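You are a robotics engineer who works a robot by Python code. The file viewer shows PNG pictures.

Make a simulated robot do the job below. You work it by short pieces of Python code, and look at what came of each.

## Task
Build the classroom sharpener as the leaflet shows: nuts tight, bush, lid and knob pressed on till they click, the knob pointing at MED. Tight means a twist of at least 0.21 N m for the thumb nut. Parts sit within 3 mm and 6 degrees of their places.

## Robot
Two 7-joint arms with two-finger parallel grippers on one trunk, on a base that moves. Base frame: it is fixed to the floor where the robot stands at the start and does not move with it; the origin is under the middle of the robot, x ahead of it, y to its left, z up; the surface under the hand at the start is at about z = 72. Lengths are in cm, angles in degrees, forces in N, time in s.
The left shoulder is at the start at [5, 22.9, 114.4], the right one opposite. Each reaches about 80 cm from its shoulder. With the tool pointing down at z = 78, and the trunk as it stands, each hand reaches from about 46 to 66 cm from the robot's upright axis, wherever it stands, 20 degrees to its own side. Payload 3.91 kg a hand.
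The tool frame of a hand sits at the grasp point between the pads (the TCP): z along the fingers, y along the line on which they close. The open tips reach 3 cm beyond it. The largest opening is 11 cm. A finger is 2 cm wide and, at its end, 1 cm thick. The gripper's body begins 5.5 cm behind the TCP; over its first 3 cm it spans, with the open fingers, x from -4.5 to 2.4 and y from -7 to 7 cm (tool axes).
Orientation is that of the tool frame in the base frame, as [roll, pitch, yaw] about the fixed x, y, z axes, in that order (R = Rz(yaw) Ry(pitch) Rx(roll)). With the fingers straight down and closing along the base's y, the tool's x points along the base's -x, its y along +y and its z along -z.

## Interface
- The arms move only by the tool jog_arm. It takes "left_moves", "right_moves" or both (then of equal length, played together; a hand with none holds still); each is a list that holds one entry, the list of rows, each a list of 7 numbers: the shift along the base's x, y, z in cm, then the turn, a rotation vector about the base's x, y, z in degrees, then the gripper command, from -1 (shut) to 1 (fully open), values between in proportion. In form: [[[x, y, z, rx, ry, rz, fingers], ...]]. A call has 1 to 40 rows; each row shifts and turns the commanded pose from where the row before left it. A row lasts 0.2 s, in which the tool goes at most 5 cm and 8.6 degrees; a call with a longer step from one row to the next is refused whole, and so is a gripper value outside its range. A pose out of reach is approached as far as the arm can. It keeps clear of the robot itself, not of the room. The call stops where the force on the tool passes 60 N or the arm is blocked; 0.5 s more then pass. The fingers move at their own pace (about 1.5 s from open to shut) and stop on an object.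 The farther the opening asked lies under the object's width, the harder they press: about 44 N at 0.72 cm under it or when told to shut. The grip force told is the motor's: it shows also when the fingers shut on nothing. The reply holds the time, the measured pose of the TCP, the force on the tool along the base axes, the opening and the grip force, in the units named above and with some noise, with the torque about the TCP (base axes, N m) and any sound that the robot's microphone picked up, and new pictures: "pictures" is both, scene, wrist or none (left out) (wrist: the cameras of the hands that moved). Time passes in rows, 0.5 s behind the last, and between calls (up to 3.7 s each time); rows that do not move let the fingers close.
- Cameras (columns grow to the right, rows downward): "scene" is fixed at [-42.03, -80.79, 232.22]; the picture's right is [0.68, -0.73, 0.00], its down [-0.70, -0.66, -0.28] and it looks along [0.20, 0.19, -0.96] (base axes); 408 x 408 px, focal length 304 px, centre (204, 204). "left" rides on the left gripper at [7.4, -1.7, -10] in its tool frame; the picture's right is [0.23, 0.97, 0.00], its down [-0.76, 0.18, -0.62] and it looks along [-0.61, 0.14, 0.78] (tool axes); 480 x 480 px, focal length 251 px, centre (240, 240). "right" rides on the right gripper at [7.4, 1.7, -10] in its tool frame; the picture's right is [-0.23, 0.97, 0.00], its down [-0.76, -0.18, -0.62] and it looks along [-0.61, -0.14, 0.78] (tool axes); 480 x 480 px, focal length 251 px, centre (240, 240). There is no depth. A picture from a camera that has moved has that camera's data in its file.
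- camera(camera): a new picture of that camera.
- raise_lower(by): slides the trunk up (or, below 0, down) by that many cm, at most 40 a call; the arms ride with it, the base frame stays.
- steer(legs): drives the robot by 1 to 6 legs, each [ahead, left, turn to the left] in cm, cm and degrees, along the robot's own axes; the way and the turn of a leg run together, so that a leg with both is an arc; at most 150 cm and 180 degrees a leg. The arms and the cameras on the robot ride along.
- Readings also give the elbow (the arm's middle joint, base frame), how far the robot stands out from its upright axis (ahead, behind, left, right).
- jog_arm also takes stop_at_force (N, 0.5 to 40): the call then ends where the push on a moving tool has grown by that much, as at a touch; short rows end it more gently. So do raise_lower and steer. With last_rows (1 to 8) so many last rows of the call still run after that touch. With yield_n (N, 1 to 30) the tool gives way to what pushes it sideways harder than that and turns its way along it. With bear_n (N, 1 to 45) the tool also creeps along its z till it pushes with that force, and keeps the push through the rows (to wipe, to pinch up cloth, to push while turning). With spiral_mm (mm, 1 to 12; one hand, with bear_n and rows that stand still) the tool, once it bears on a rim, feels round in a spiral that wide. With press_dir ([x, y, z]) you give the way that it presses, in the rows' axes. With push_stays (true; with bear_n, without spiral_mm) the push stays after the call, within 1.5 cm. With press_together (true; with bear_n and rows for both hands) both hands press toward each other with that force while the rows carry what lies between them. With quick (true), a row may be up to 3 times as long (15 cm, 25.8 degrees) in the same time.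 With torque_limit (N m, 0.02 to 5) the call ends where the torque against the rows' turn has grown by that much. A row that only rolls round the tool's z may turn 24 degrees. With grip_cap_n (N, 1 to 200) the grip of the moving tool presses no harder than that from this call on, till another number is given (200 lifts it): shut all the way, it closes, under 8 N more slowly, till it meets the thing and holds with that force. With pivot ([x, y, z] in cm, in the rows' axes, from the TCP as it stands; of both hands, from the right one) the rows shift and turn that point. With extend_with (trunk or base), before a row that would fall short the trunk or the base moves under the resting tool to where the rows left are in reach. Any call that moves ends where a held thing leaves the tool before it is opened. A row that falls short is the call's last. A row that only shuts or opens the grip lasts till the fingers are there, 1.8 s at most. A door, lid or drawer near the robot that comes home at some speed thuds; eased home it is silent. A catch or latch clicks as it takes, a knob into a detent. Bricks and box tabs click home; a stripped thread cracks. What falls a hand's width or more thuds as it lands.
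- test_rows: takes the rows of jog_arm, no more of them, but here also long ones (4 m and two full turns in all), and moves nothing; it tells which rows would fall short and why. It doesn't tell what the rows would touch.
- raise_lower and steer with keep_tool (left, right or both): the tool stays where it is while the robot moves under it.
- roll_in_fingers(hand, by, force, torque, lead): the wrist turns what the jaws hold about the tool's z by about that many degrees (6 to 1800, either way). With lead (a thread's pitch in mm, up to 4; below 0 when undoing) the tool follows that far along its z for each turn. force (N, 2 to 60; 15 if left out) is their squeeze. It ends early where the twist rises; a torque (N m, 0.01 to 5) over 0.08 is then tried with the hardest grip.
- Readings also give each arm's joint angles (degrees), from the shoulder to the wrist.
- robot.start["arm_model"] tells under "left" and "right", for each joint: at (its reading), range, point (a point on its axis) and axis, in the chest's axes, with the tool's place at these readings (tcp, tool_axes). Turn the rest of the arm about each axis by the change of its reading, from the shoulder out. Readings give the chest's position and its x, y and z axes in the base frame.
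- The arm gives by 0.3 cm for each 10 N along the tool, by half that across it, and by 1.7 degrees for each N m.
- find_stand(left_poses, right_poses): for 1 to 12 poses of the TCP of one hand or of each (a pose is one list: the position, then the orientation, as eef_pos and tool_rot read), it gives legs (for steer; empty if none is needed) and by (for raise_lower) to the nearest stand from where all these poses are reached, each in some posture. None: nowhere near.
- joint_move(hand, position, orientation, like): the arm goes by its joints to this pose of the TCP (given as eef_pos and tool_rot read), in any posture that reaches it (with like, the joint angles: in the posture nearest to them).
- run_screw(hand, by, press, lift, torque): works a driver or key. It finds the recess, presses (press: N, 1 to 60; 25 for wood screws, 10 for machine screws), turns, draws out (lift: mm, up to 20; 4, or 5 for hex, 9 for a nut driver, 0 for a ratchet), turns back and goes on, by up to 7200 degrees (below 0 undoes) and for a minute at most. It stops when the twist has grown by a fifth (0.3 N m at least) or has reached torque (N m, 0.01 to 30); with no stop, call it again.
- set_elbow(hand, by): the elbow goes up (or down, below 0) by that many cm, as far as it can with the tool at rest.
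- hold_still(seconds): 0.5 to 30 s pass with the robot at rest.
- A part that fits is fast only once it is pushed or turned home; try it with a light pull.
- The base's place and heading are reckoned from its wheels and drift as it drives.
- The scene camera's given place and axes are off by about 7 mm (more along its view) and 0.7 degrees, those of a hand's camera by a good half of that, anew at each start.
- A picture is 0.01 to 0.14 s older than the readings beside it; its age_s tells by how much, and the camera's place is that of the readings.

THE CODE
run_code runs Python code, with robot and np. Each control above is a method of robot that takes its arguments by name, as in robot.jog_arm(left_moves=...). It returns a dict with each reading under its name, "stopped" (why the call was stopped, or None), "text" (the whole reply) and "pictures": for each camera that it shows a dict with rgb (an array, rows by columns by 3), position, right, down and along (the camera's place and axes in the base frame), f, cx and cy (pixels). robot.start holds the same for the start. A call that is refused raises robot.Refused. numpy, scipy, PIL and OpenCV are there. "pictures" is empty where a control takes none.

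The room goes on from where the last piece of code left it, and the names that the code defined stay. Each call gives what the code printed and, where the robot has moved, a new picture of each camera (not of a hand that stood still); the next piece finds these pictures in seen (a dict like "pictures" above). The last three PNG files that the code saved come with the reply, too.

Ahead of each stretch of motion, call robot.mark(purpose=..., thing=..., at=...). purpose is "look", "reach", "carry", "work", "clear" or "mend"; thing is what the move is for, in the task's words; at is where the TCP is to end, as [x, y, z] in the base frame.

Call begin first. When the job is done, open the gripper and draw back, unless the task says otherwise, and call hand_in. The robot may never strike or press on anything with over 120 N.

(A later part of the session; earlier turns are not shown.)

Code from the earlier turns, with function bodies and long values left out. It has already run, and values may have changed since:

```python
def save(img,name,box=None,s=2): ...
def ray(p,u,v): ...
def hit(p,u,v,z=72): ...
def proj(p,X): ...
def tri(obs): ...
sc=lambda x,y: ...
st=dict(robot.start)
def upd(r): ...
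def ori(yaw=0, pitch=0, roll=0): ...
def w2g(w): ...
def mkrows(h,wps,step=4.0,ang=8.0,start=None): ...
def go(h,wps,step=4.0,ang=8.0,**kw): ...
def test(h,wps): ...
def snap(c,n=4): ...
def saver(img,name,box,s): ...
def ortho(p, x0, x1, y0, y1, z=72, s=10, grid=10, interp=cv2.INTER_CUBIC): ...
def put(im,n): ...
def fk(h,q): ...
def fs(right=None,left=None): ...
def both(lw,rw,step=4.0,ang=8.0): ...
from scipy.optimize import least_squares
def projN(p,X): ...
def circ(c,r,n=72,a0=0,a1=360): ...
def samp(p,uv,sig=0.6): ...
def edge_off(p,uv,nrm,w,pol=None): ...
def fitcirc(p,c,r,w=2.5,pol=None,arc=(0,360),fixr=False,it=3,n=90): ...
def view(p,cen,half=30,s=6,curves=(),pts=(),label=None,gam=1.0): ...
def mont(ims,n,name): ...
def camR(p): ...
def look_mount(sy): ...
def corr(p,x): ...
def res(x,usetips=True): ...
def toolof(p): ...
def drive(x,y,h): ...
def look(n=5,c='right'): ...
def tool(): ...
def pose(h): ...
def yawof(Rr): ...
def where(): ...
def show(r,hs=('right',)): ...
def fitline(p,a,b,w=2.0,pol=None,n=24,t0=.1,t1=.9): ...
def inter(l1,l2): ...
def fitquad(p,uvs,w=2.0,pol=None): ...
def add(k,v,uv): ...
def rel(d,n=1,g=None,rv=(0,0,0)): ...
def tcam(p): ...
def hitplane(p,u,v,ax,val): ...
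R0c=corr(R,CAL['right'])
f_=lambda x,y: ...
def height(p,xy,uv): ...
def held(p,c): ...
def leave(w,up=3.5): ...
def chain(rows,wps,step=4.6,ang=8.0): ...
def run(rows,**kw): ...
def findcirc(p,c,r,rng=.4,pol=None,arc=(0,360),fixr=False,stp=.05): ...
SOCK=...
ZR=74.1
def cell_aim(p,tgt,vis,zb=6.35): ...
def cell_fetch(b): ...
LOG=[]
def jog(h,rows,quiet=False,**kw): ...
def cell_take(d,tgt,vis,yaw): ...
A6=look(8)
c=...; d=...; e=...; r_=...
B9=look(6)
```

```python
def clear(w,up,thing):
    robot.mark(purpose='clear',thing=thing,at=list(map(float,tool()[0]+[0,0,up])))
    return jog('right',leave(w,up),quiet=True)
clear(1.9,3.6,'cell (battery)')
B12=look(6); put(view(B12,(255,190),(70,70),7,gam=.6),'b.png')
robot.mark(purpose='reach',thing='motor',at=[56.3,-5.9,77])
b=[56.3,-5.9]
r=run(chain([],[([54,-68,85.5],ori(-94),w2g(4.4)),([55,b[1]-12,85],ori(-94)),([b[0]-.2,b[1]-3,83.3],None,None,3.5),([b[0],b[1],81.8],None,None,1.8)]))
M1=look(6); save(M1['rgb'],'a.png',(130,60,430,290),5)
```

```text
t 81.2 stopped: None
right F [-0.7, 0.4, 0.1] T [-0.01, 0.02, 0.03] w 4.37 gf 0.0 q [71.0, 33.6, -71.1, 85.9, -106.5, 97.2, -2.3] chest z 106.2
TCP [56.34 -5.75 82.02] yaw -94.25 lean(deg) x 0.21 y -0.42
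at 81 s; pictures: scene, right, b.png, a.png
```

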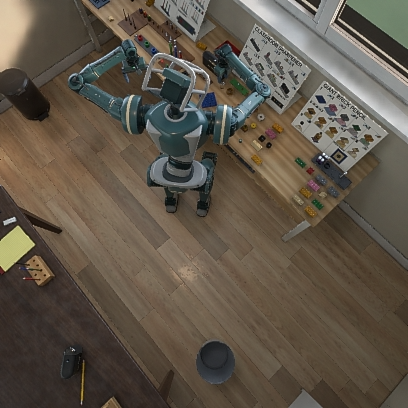

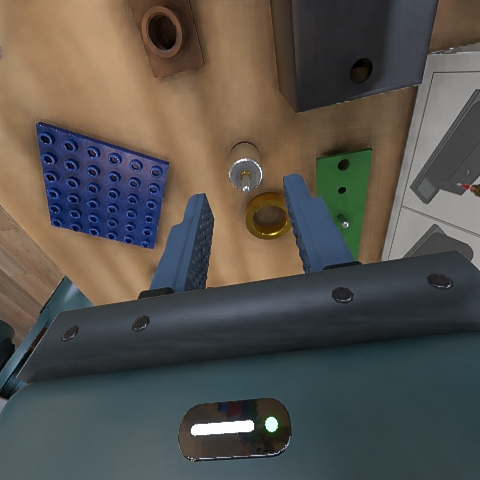

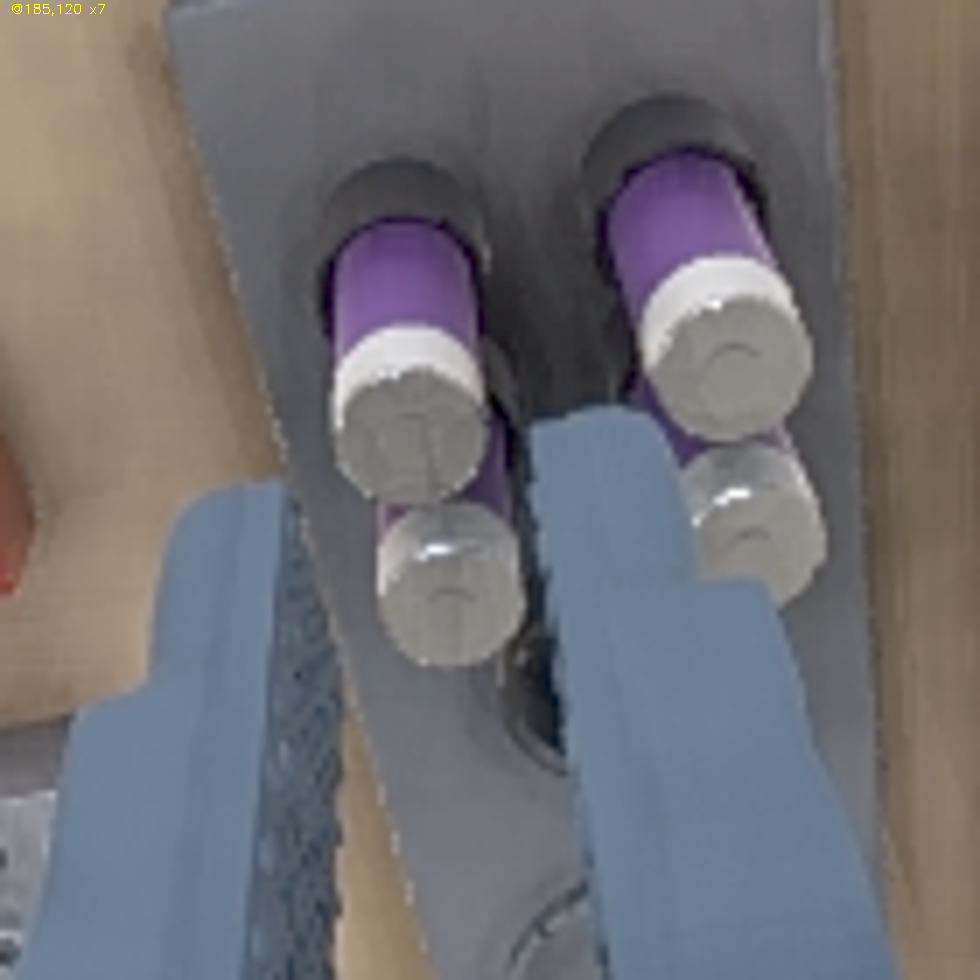

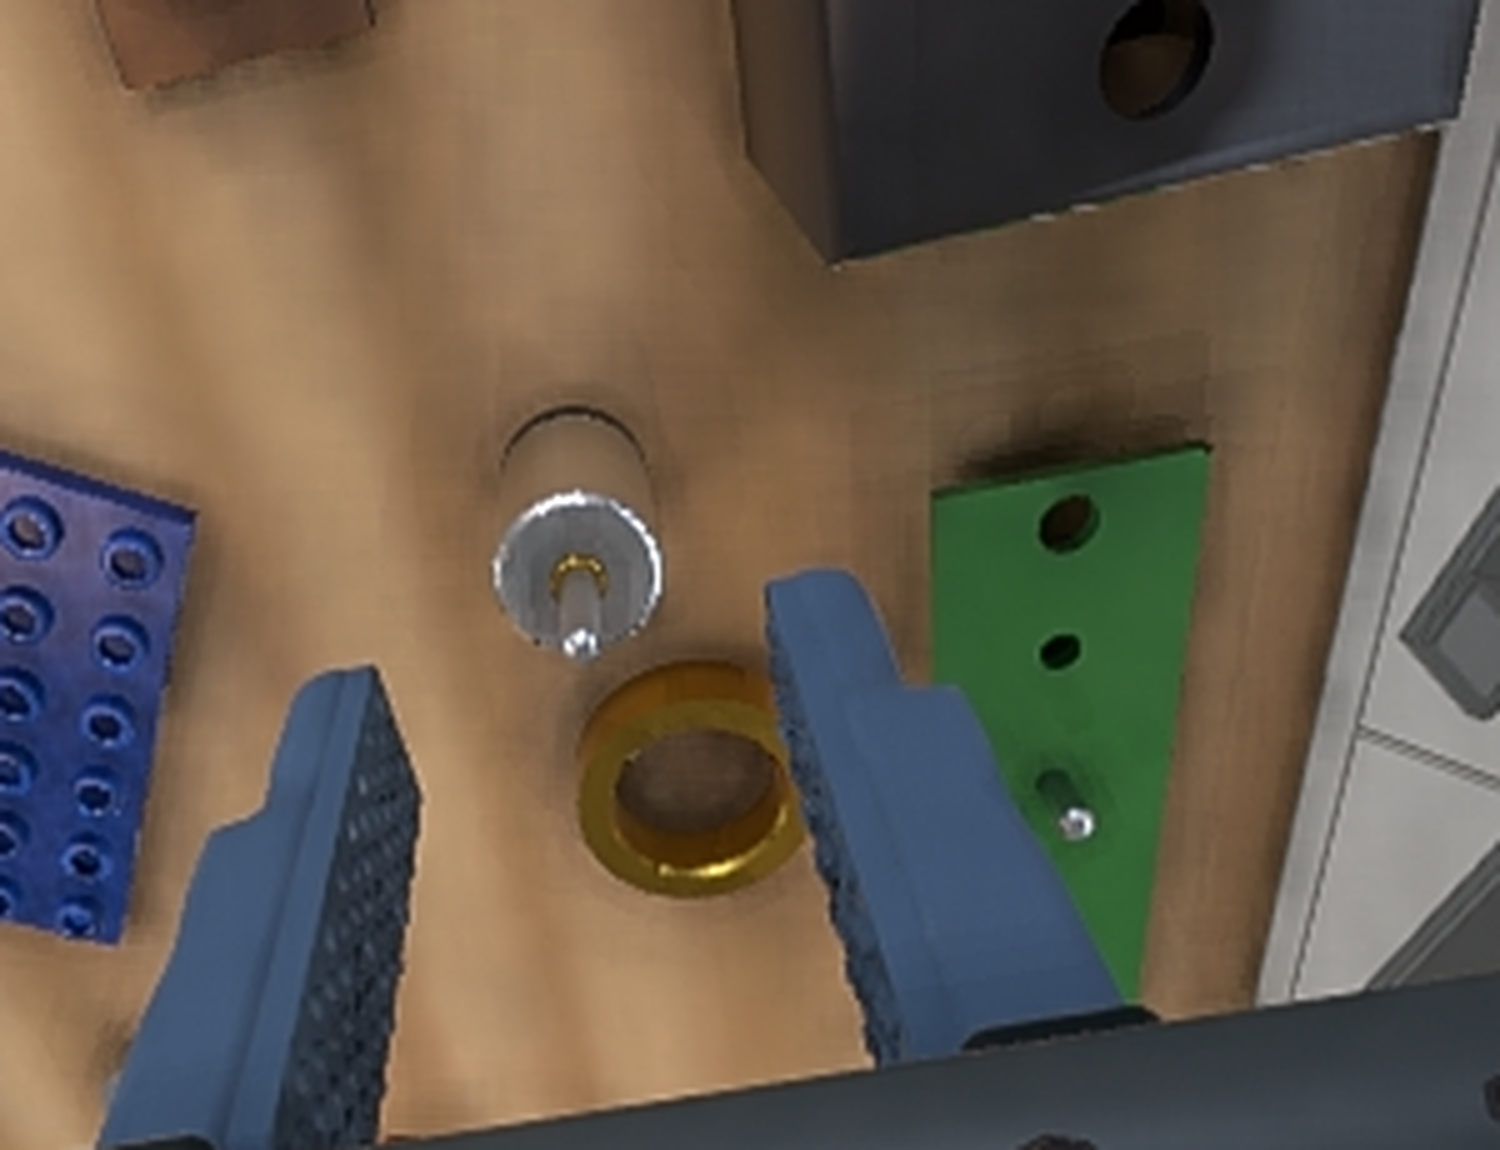

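```python
f5=lambda x,y:(130+x/5,60+y/5)
c,r_,e=fitcirc(M1,hit(M1,*f5(578,572),75.5),1.15,w=1.5);print(c,r_,e)
c2,r2,e2=fitcirc(M1,[c[0],c[1],72.05],1.15,w=2.5,arc=(30,140),fixr=True,pol=[1,1,1]);print(c2,r2,e2)
print('shaft top',height(M1,c,f5(581,644)),'collar',height(M1,c,f5(579,579)),'pin',height(M1,hit(M1,*f5(1055,785),73.45),f5(1076,822)))
print(toolof(M1)[0],st['right_eef_pos'])
for uv,rr in [((1069,524),.42),((1060,651),.28)]: print(fitcirc(M1,hit(M1,*f5(*uv),73.45),rr,pol=[0,1,0]))
print('ring',fitcirc(M1,hit(M1,*f5(700,797),73.15),2.2,w=2,arc=(100,330)))
put(view(M1,c,30,10,[circ(c,r_,30),circ(c2,r2,30)]),'a.png')
```

```text
[56.34 -5.85 75.5 ] 1.1847587503712653 0.14791440737504946
[56.37 -5.72 72.05] 1.15 0.123319434865457
shaft top [56.34 -5.85 77.51] collar [56.36 -5.86 75.56] pin [ 63.09 -13.06  74.58]
[56.34 -5.75 82.02] [56.32, -5.83, 82.01]
(array([63.58, -8.2 , 73.45]), np.float64(0.4484508046445306), 0.12271686606330692)
(array([ 63.33, -10.39,  73.45]), np.float64(0.31317364421338273), 0.11958263645040013)
ring (array([ 56.93, -11.78,  73.15]), np.float64(2.189884985270038), 0.07599169379386848)
at 81 s; pictures: a.png
```

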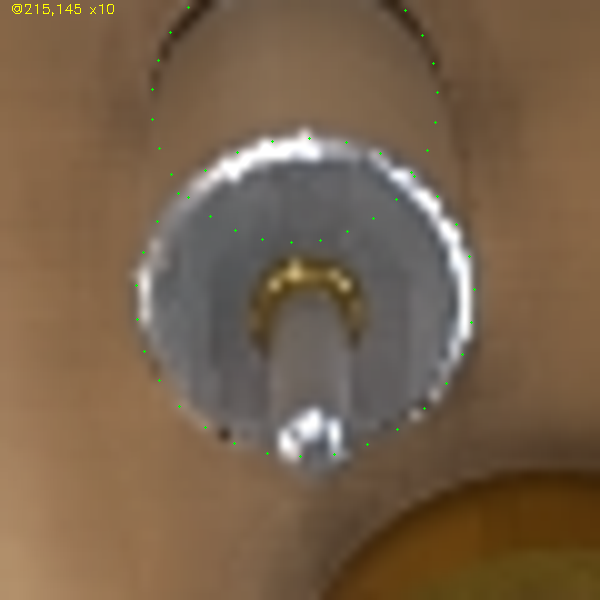

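```python
r=jog('right',rel([0.0,-0.08,-3.7],2)+rel([0,0,-1.4],2)+rel([0,0,0],1,g=w2g(1.6)))
M2=look(6); put(view(M2,(245,190),(60,55),7,gam=.7),'b.png')
if 2.0<st['right_gripper_width']<2.5:
    robot.mark(purpose='carry',thing='motor',at=[55.4,-85.3,77.8])
    p0=tool()[0]
    r=run(chain(rel([0,0,3],2),[(p0+[-.5,-4,7],None),([55,-20,87.3],None),([56.6,-71.8,87.3],ori(-96))]))
    if r and not r['stopped']:
        r=drive(2.8,-34.5,35)
        M3=look(8); put(view(M3,(245,150),(70,90),6,gam=.6),'a.png')
```

```text
t 83.1 stopped: None
right F [0.5, -0.1, 0.2] T [-0.02, 0.0, -0.02] w 2.27 gf 31.2 q [66.6, 33.2, -73.3, 83.8, -109.8, 91.5, -3.4] chest z 106.2
TCP [56.27 -5.92 76.82] yaw -94.25 lean(deg) x 0.15 y -0.23
t 87.6 stopped: None
right F [-0.1, 0.2, -1.0] T [-0.03, -0.01, 0.05] w 2.25 gf 42.5 q [65.4, 119.1, -82.2, 79.1, -75.8, 78.8, -89.7] chest z 105.89
TCP [ 56.34 -71.7   87.15] yaw -96.14 lean(deg) x -0.01 y 0.08
robot [2.81, -34.74, 34.8]
t 89.2 stopped: None
right F [-0.6, -0.4, -0.7] T [0.01, -0.01, 0.01] w 2.25 gf 43.8 q [65.4, 119.1, -82.1, 79.1, -75.7, 78.9, -89.7] chest z 105.81
TCP [ 55.35 -85.28  87.26] yaw -96.00 lean(deg) x -0.06 y 0.05
at 89 s; pictures: scene, right, left, b.png, a.png
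```

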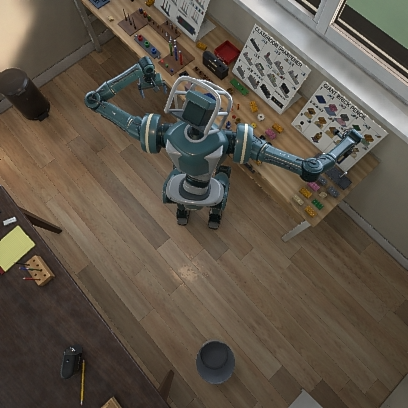

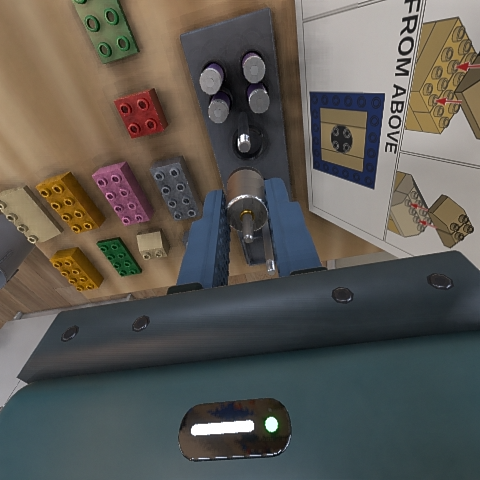

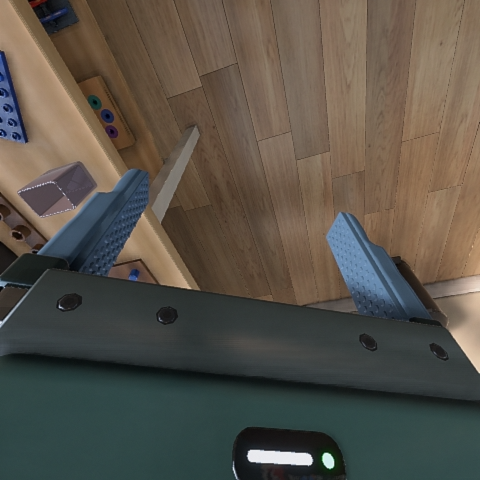

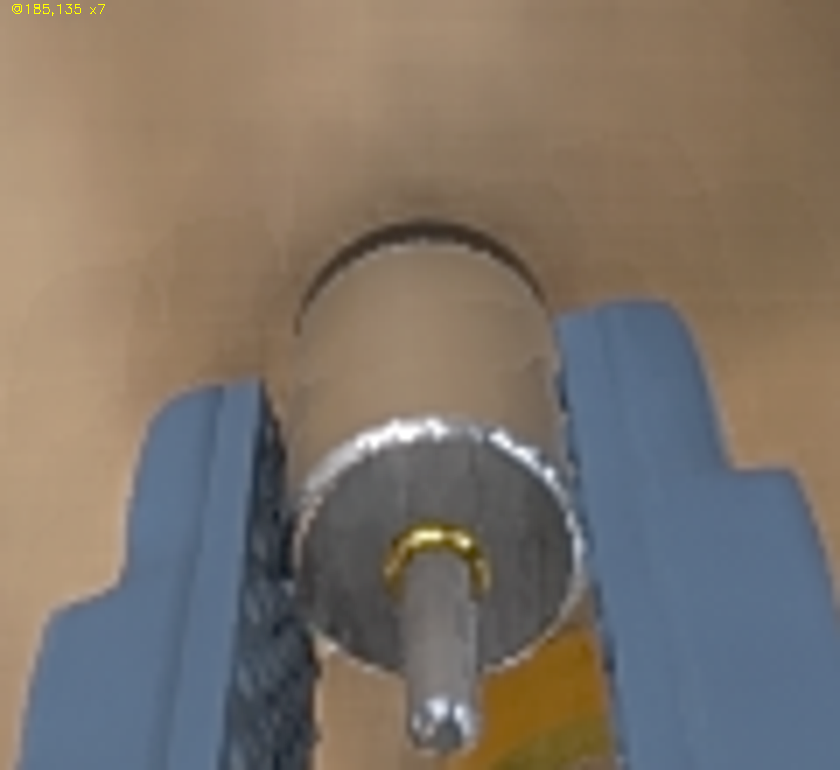

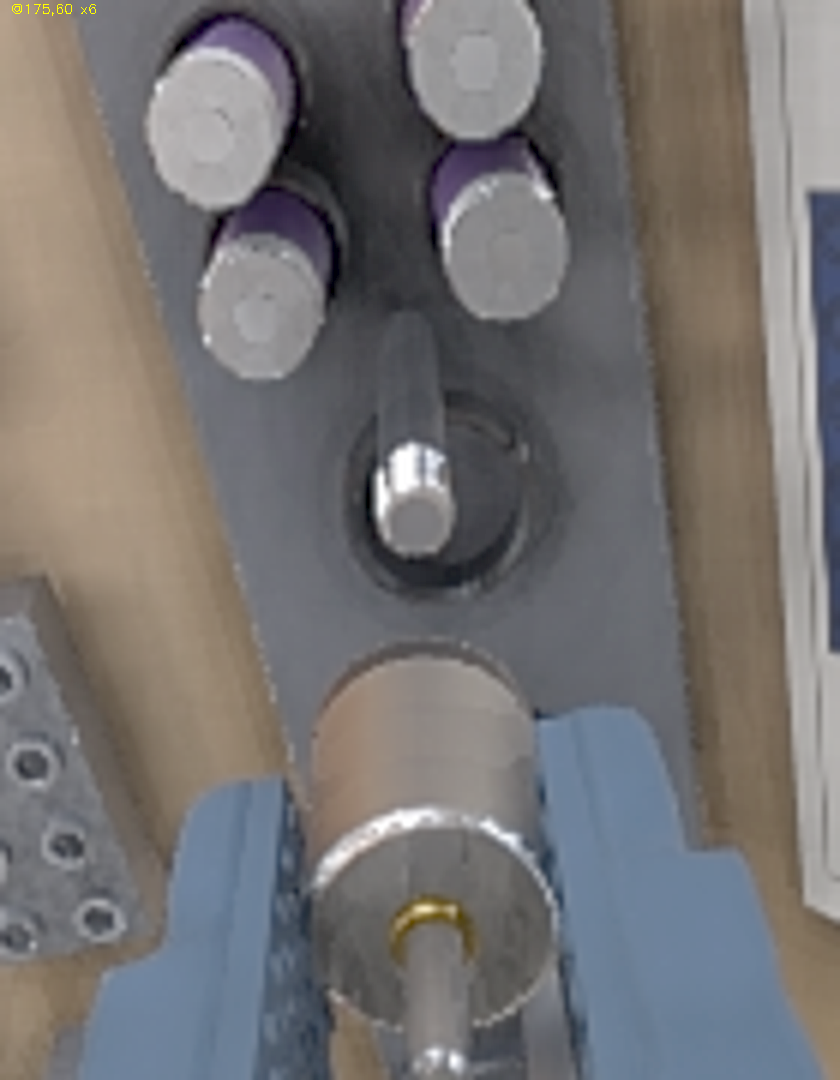

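```python
f6=lambda x,y:(175+x/6,60+y/6)
ims=[]
c,r_,e=fitcirc(M3,hit(M3,*f6(440,505),74.1),1.25,w=1.5,pol=[1,1,1],arc=(170,400));print('rim',c,r_,e)
cf,rf,e=fitcirc(M3,[c[0],c[1],72.9],1.25,w=2,pol=[-1,-1,-1],arc=(210,330),fixr=True);print('floor',cf,rf,e)
co,ro,e=fitcirc(M3,[c[0],c[1],72.9],1.45,w=2,pol=[1,1,1],arc=(10,80),fixr=True);print('foot',co,ro,e)
ims.append(view(M3,c,25,12,[circ(c,r_,40),circ(cf,rf,40),circ(co,ro,40)],gam=.5))
T=tcam(M3);cb,rb,e=fitcirc(T,[0,0,4.85],1.18,w=2,arc=(-60,60),fixr=True,pol=[1,1,1]);print('held bottom',cb,e)
ct,rt,e=fitcirc(T,[0,0,1.35],1.2,w=1.5,pol=[-1,-1,-1]);print('held top',ct,rt,e)
ims.append(view(T,(247,197),(25,32),9,[circ(cb,rb,40),circ(ct,rt,40)],gam=.6))
mont(ims,2,'a.png')
print('TCP',toolof(M3)[0],held(M3,cb))
put(ortho(M3,49,62,-90,-74,z=72.9,s=70,grid=1),'b.png')
print('stud',hit(M3,*f6(413,523),80.7),hit(M3,*f6(405,335),72.9))
```

```text
rim [ 55.65 -85.45  74.1 ] 1.236498331818173 0.08281945090052652
floor [ 55.68 -85.48  72.9 ] 1.25 0.06683474394723488
foot [ 55.69 -85.5   72.9 ] 1.45 0.1276117228490189
held bottom [ 0.07 -0.04  4.85] 0.0741788591061515
held top [-0.01 -0.03  1.35] 1.2027713521617185 0.160138861592369
TCP [ 55.35 -85.28  87.26] [ 55.31 -85.21  82.41]
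stud [ 55.81 -83.46  80.7 ] [ 55.85 -83.24  72.9 ]
at 89 s; pictures: a.png, b.png
```

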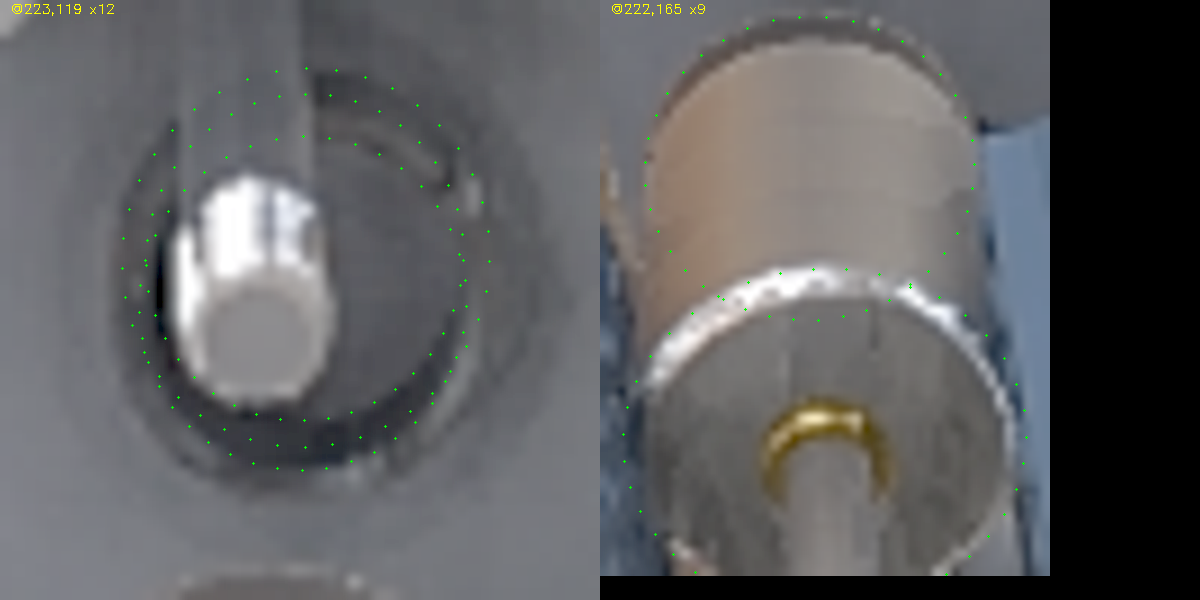

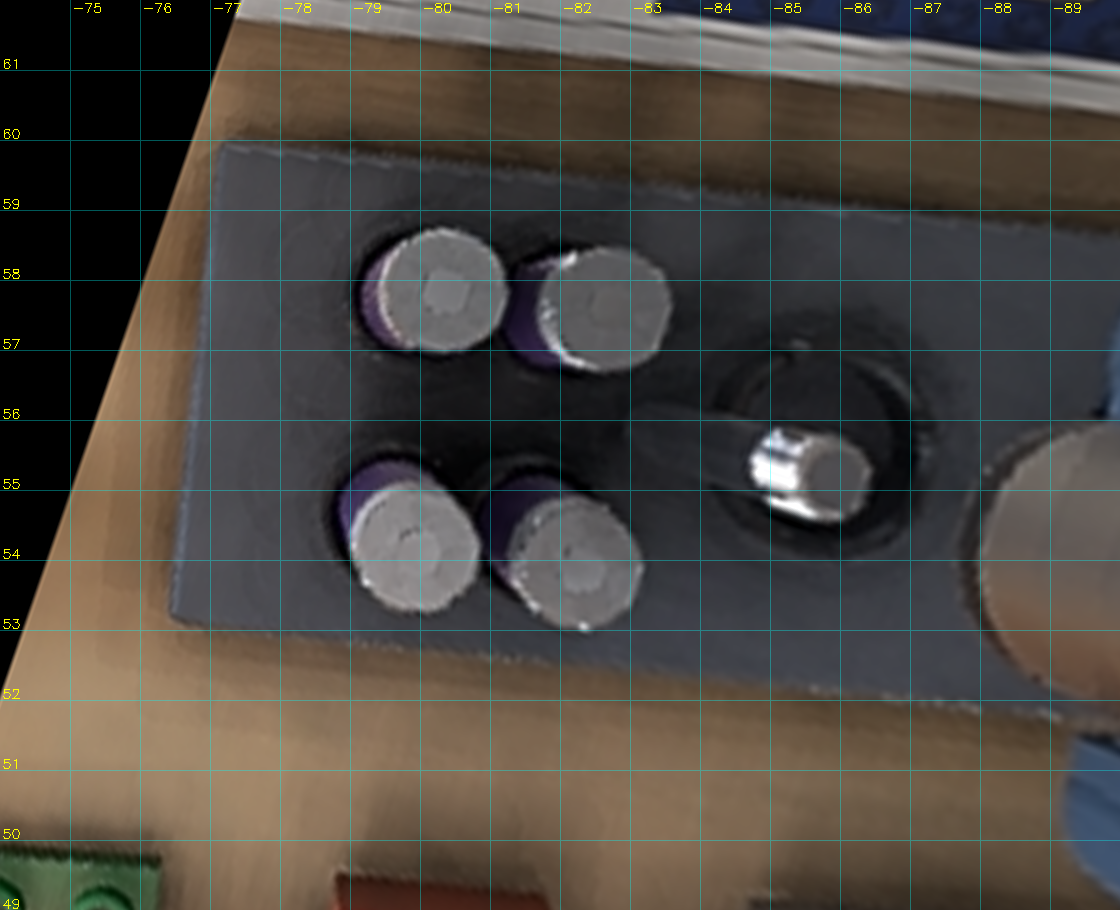

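```python
def B2W(x,X):
    X=np.asarray(X,float); c,s=np.cos(np.radians(x[3])),np.sin(np.radians(x[3]))
    return np.stack([x[0]+c*X[...,0]-s*X[...,1],x[1]+s*X[...,0]+c*X[...,1],x[2]+X[...,2]],-1)
def W2B(x,X):
    X=np.asarray(X,float)-np.array(x[:3]); c,s=np.cos(np.radians(x[3])),np.sin(np.radians(x[3]))
    return np.stack([c*X[...,0]+s*X[...,1],-s*X[...,0]+c*X[...,1],X[...,2]],-1)
def seg(a,b,n=30): return np.linspace(np.array(a,float),np.array(b,float),n)
def track(p,feats,x0,sig=(1,1,.15,.5),ws=(4,2.5,1.5,1.2),name=None,cen=None,half=(80,90),s=6,verbose=True,extra=()):
    # feats: list of (points in order (ccw seen from above -> normal outward), polarity or None)
    x=np.array(x0,float);x00=x.copy()
    for w in ws:
        D=[]
        for X,pol in feats:
            W=B2W(x,X);uv=projN(p,W);tg=np.gradient(W,axis=0);n3=np.cross(tg,[0,0,1.]);
            t2=np.gradient(uv,axis=0);nr=np.stack([t2[:,1],-t2[:,0]],1);nr/=np.linalg.norm(nr,axis=1)[:,None]
            sg=np.sign(((projN(p,W+.05*n3/(1e-9+np.linalg.norm(n3,axis=1)[:,None]))-uv)*nr).sum(1));sg[sg==0]=1;nr*=sg[:,None]
            off,g,ok=edge_off(p,uv,nr,w,pol);ok&=g>max(2.0,.25*np.percentile(g,75))
            D.append((X[ok],(uv+nr*off[:,None])[ok],nr[ok]))
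        def f(x,parts=False):
            o=[((projN(p,B2W(x,X))-E)*N).sum(1) for X,E,N in D]
            return o if parts else np.r_[np.concatenate(o),(x-x00)/np.array(sig)*.6]
        sol=least_squares(f,x,loss='cauchy',f_scale=.35);x=sol.x
    if verbose: print('pose',x,'res',[(len(o),round(float(np.median(o)),2)) if len(o) else None for o in f(x,True)])
    if name: put(view(p,cen if cen is not None else (245,160),half,s,[B2W(x,X)[::2] for X,_ in feats]+[B2W(x,X) for X in extra],gam=.6),name)
    return x
# base model from M3
la=fitline(M3,proj(M3,[53.08,-77.2,72.9]),proj(M3,[51.9,-88,72.9]),w=3,pol=None); lb=fitline(M3,proj(M3,[59.9,-77.8,72.9]),proj(M3,[58.75,-89,72.9]),w=3)
ea=[hit(M3,*q,72.9) for q in la];eb=[hit(M3,*q,72.9) for q in lb]
th=[np.degrees(np.arctan2(-(e[0]-e[1])[0],(e[0]-e[1])[1])) for e in (ea,eb)];print(th)
XB=np.array([55.67,-85.47,72.9,np.mean(th)])
print(W2B(XB,ea),W2B(XB,eb))
CT=[]
for uv in [(211,129),(476,64),(258,316),(506,252)]:
    c,r_,e=fitcirc(M3,hit(M3,*f6(*uv),77.9),.7,w=1.2,arc=(170,370),pol=[-1,-1,-1],fixr=True);CT.append(W2B(XB,c));print(CT[-1],r_,e)
c,r_,e=fitcirc(M3,hit(M3,*f6(413,520),81.25),.3,w=1.2,arc=(180,360),pol=[-1,-1,-1]);print(W2B(XB,c),r_,e)
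print(W2B(XB,hit(M3,272.5,268,81.25)))
hb=held(M3,[0.03,-0.035,4.85]);d=XB[:2]-hb[:2];print(d)
r=jog('right',rel([d[0],d[1],-1.2],1)+rel([0,0,-5],3)+rel([0,0,-1.3],2))
M4=look(8)
F_cells=[(circ(c,.7,24,170,370),[-1,-1,-1]) for c in CT]
F_stud1=[(circ([0,2.2,8.35],.3,16,180,360),[-1,-1,-1])]
x=track(M4,F_cells+[(seg([-3.45,8,0],[-3.45,-0.5,0]),None),(seg([3.45,-0.5,0],[3.45,8,0]),None)],XB,name='a.png',cen=(245,130),half=(90,110),s=6,extra=[circ([0,0,1.2],1.25,30),circ([0,2.2,8.35],.3,16)])
hb=held(M4,[0.03,-0.035,4.85]);print(hb,x[:2]-hb[:2],hb[2]-x[2])
```

```text
[np.float64(-6.1755583978730115), np.float64(-6.242044086853719)]
[[-3.51  7.94  0.  ]
 [-3.51 -2.93  0.  ]] [[ 3.44  8.07  0.  ]
 [ 3.43 -3.18  0.  ]]
[-1.5   5.73  5.  ] 0.7 0.19269196991805726
[1.46 5.73 5.  ] 0.7 0.08120972785214646
[-1.5   3.87  5.  ] 0.7 0.1830181507411671
[1.46 3.85 5.  ] 0.7 0.17335071349126105
[-0.    2.26  8.35] 0.41201527990069936 0.1731695403567094
[ 0.19 -8.82  8.35]
[ 0.36 -0.22]
t 90.8 stopped: None
right F [0.0, 0.7, -0.6] T [0.01, 0.01, 0.02] w 2.25 gf 43.2 q [66.1, 114.6, -94.9, 76.4, -73.1, 66.9, -91.2] chest z 105.83
TCP [ 55.47 -85.7   79.9 ] yaw -96.00 lean(deg) x -0.08 y 0.09
pose [ 55.62 -85.62  73.05  -6.18] res [(16, 0.25), (24, 0.06), (18, -0.09), (24, -0.15), (23, -0.26), (28, 0.11)]
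[ 55.43 -85.65  75.05] [0.19 0.03] 2.001111892626554
at 91 s; pictures: scene, right, a.png
```

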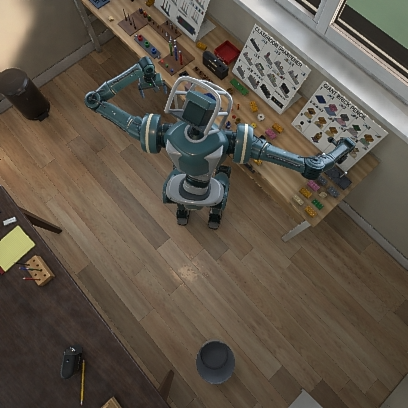

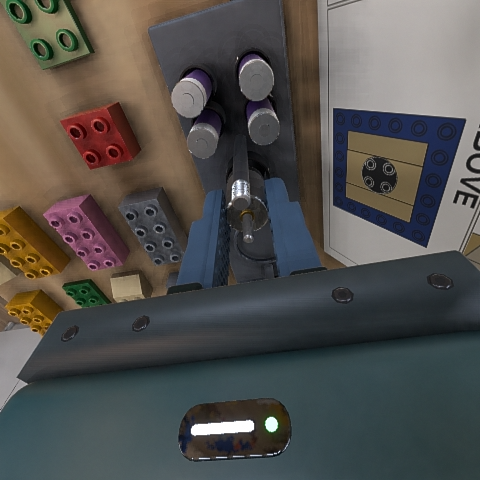

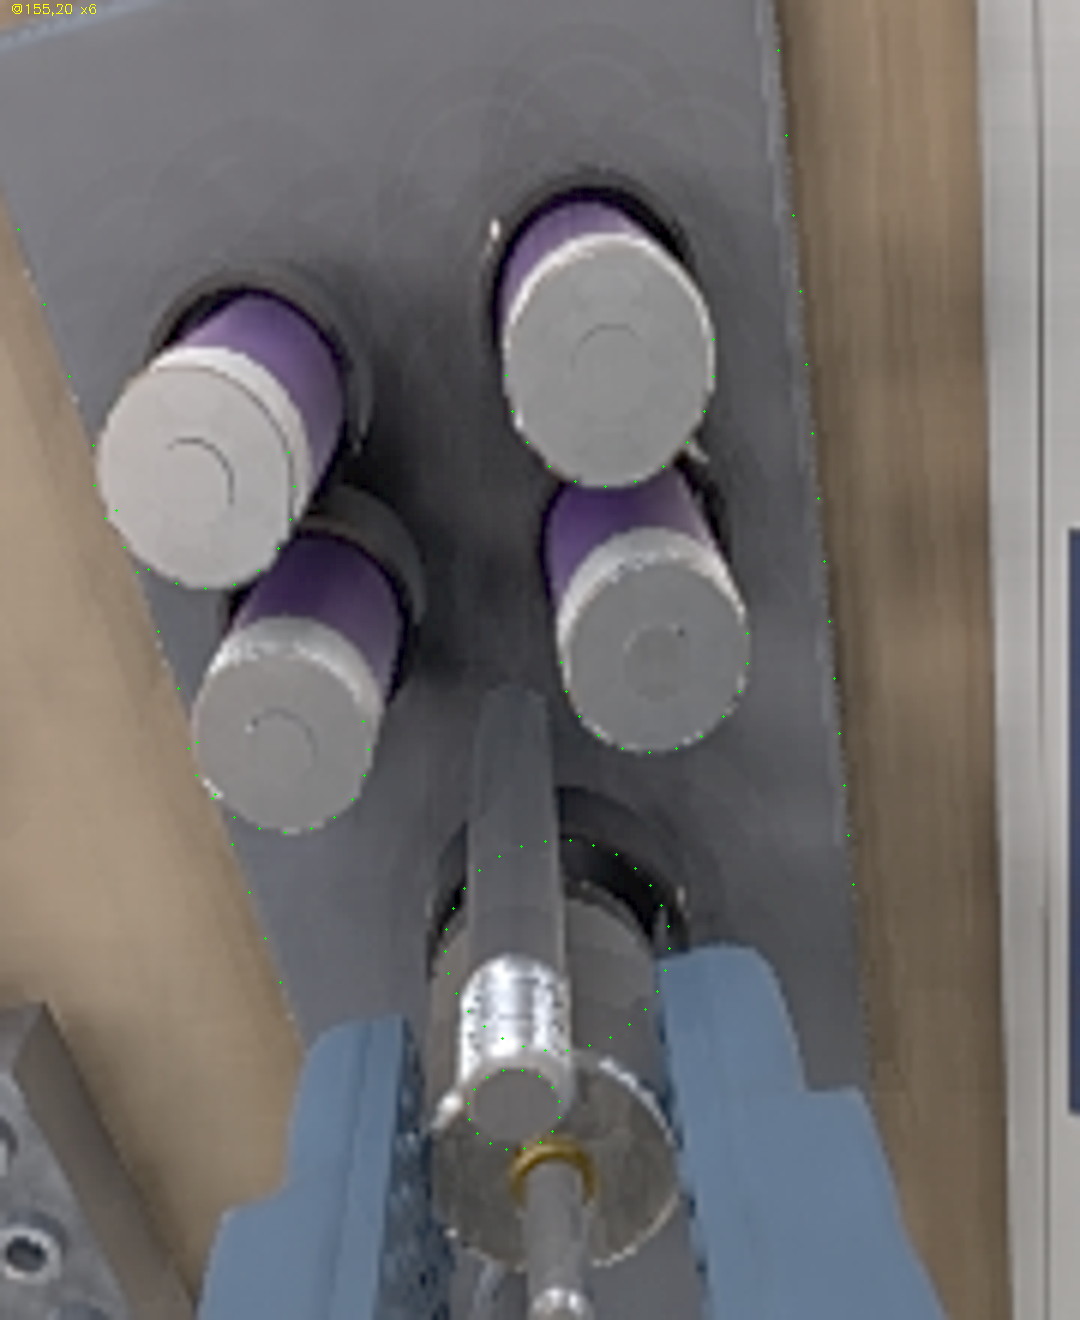

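```python
robot.mark(purpose='work',thing='motor',at=[55.62,-85.6,77.8])
r=jog('right',rel([0.19,0.03,-0.3],1)+rel([0,0,-2.3],10),stop_at_force=5)
M5=look(6)
F_edges=[(seg([-3.5,8,0],[-3.5,1.5,0]),None),(seg([3.44,1.5,0],[3.44,8,0]),None)]
x=track(M5,F_cells+F_edges,XB,name='a.png',cen=(245,150),half=(90,100),s=6,extra=[circ([0,0,1.2],1.25,30),circ([0,2.2,8.35],.3,16)])
hb=held(M5,[0.03,-0.035,4.85]);print(hb,x[:2]-hb[:2],hb[2]-x[2],st['right_eef_pos'])
```

```text
t 93.2 stopped: stopped in row 10 (right hand): the force on the tool changed by as much as was asked; the commanded pose now lies on the row's line, as far along as the tool got
right F [-2.8, -1.4, 0.1] T [-0.05, 0.09, -0.02] w 2.25 gf 43.5 q [66.0, 112.6, -97.8, 74.9, -72.1, 64.2, -91.6] chest z 105.83
  > stopped in row 10 (right hand): the force on the tool changed by as much as was asked; the commanded pose now lies on the row's line, as far along as the tool got
TCP [ 55.65 -85.68  78.2 ] yaw -96.06 lean(deg) x -0.16 y -0.15
pose [ 55.59 -85.6   73.13  -6.27] res [(21, 0.19), (24, 0.06), (15, 0.11), (23, -0.17), (17, -0.15), (28, -0.04)]
[ 55.6  -85.66  73.35] [-0.02  0.07] 0.21178716100250483 [55.66, -85.68, 78.18]
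at 93 s; pictures: scene, right, a.png
```

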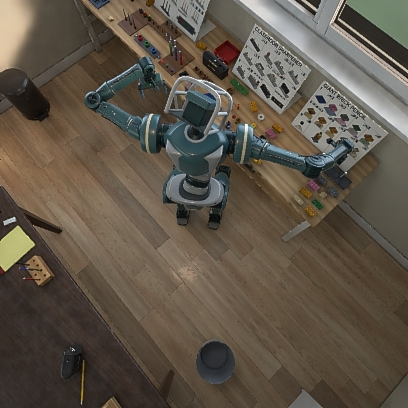

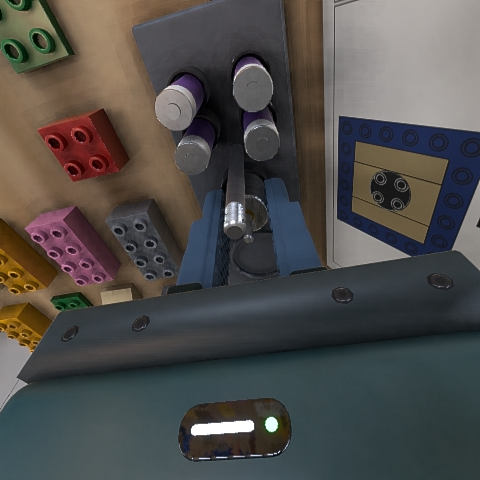

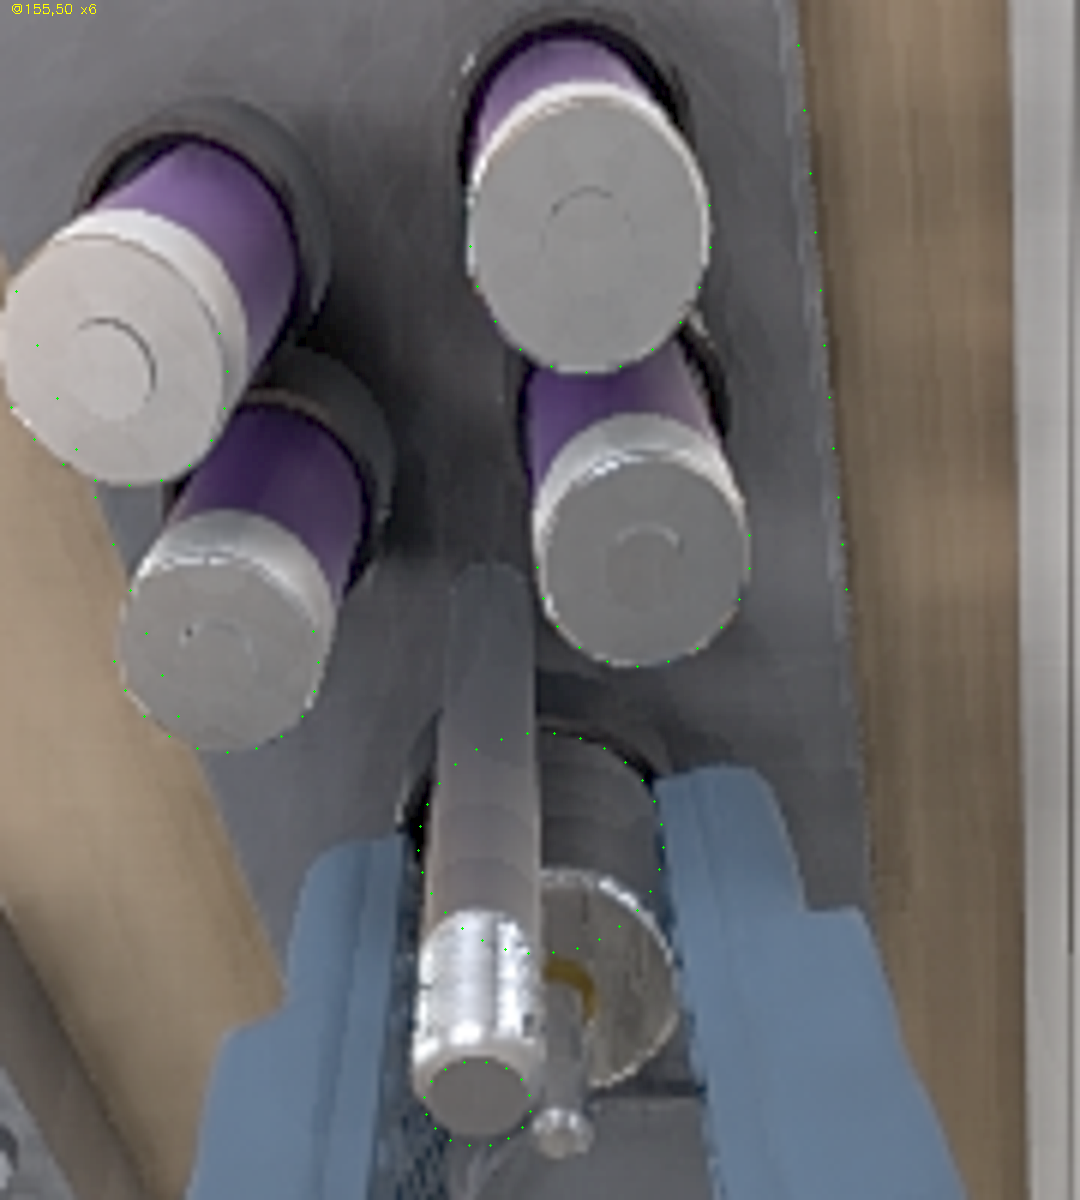

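```python
clear(3.4,6.2,'motor')
M6=look(8)
F_edges=[(seg([-3.5,8,0],[-3.5,-3,0]),None),(seg([3.44,-3,0],[3.44,8,0]),None)]
x=track(M6,F_cells+F_edges,XB,name='a.png',cen=(245,160),half=(90,115),s=6,extra=[circ([0,0,3.5],1.2,30),circ([0,0,5.5],.2,12),circ([0,2.2,8.35],.3,16),circ([0,-9.68,8.35],.3,16),circ([0,-6.39,.2],2.3,40)])
for z in (3.3,3.5,3.7):
    c,r_,e=fitcirc(M6,B2W(x,[0,0,z]),1.2,w=2,pol=[-1,-1,-1],arc=(190,400));print(W2B(x,c),r_,e)
```

```text
pose [ 55.67 -85.5   72.93  -6.37] res [(19, -0.02), (24, 0.08), (21, 0.09), (24, -0.15), (25, -0.0), (27, -0.02)]
[-0.01 -0.26  3.3 ] 1.2165222563435114 0.10135511691963389
[ 0.   -0.16  3.5 ] 1.2116261052104353 0.15898203122093624
[ 0.02 -0.08  3.7 ] 1.1980710688014553 0.15791332476887515
at 95 s; pictures: scene, right, a.png
```

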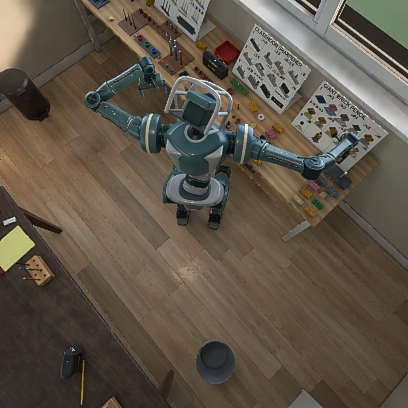

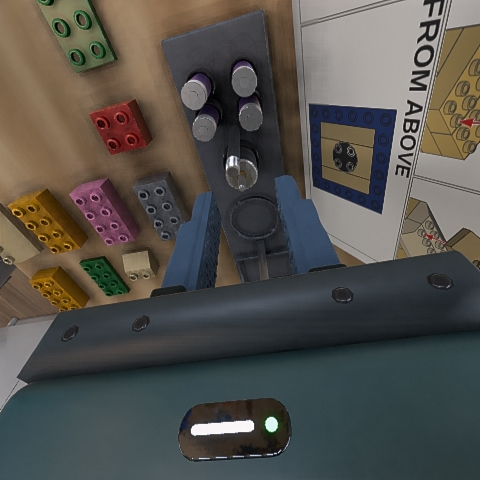

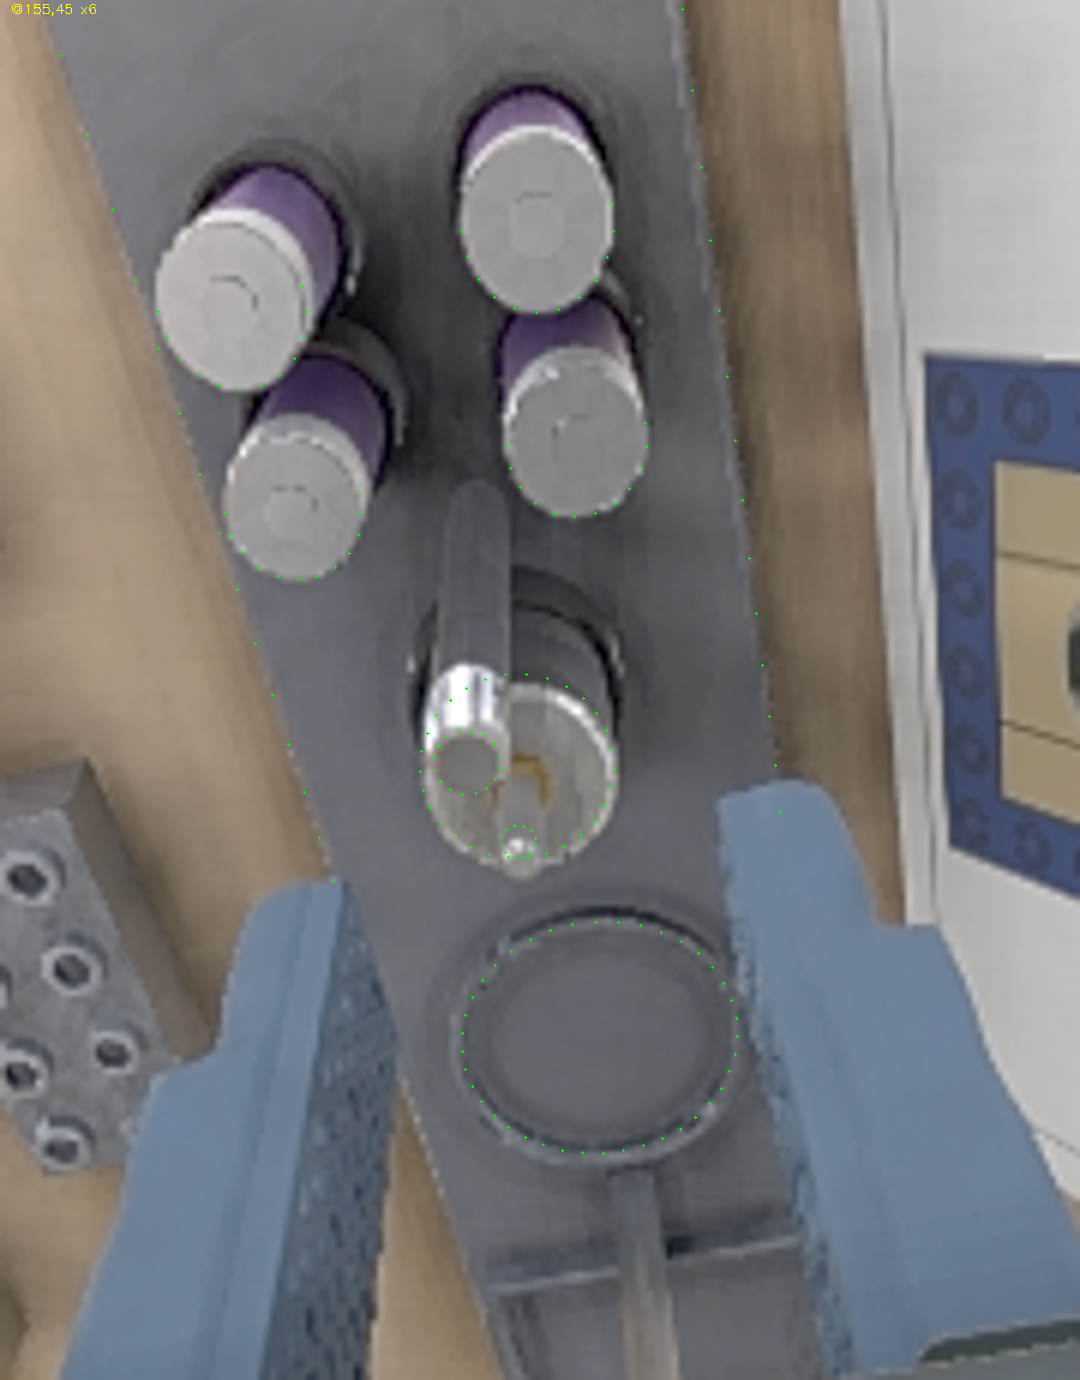

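```python
ims=[]
xx=track(B9,[(circ(c,.7,24,170,370),[-1,-1,-1]) for c in (CT[1],CT[3])]+[(seg([-3.5,8.5,0],[-3.5,4,0]),None),(seg([3.44,4,0],[3.44,8.5,0]),None)],[55.45,-85.3,72.9,-6.2],ws=(6,4,2,1.2))
cur=[B2W(xx,seg([-3.5,8.65,z],[3.45,8.65,z],12)) for z in (0,-1)]
put(view(B9,(262,135),(65,35),12,cur,gam=.8),'a.png')
put(view(R0c,(65,262),(55,25),14,gam=.8),'b.png')
put(view(M6,(242,165),(28,32),16,[B2W(x,circ([0,0,1.2],1.25,30)),B2W(x,circ([0,0,0],1.45,30))],gam=.6),'c.png')
for p in (M3,M4,M5,M6):
    out=[]
    for c0 in CT:
        c,r_,e=fitcirc(p,B2W(XB,c0),.7,w=3,arc=(170,370),pol=[-1,-1,-1],fixr=False);out.append((c,r_))
    print(toolof(p)[0][2],[round(o[1],3) for o in out],np.linalg.norm(out[0][0]-out[1][0]),np.linalg.norm(out[2][0]-out[3][0]))
```

```text
pose [ 55.55 -85.22  72.92  -6.01] res [(23, 0.09), (16, 0.02), (27, -0.08), (30, -0.06)]
87.25656026991079 [np.float64(0.739), np.float64(0.696), np.float64(0.756), np.float64(0.705)] 2.9437479231380355 2.924736533797693
79.901851054561 [np.float64(0.77), np.float64(0.711), np.float64(0.764), np.float64(0.715)] 2.9213240678511485 2.898489302739966
78.19565368833608 [np.float64(0.785), np.float64(0.709), np.float64(0.949), np.float64(0.721)] 2.931748391408406 3.082028285388875
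84.10171217575707 [np.float64(0.762), np.float64(0.696), np.float64(0.765), np.float64(0.707)] 2.933377705826841 2.9514363736071707
at 95 s; pictures: a.png, b.png, c.png
```

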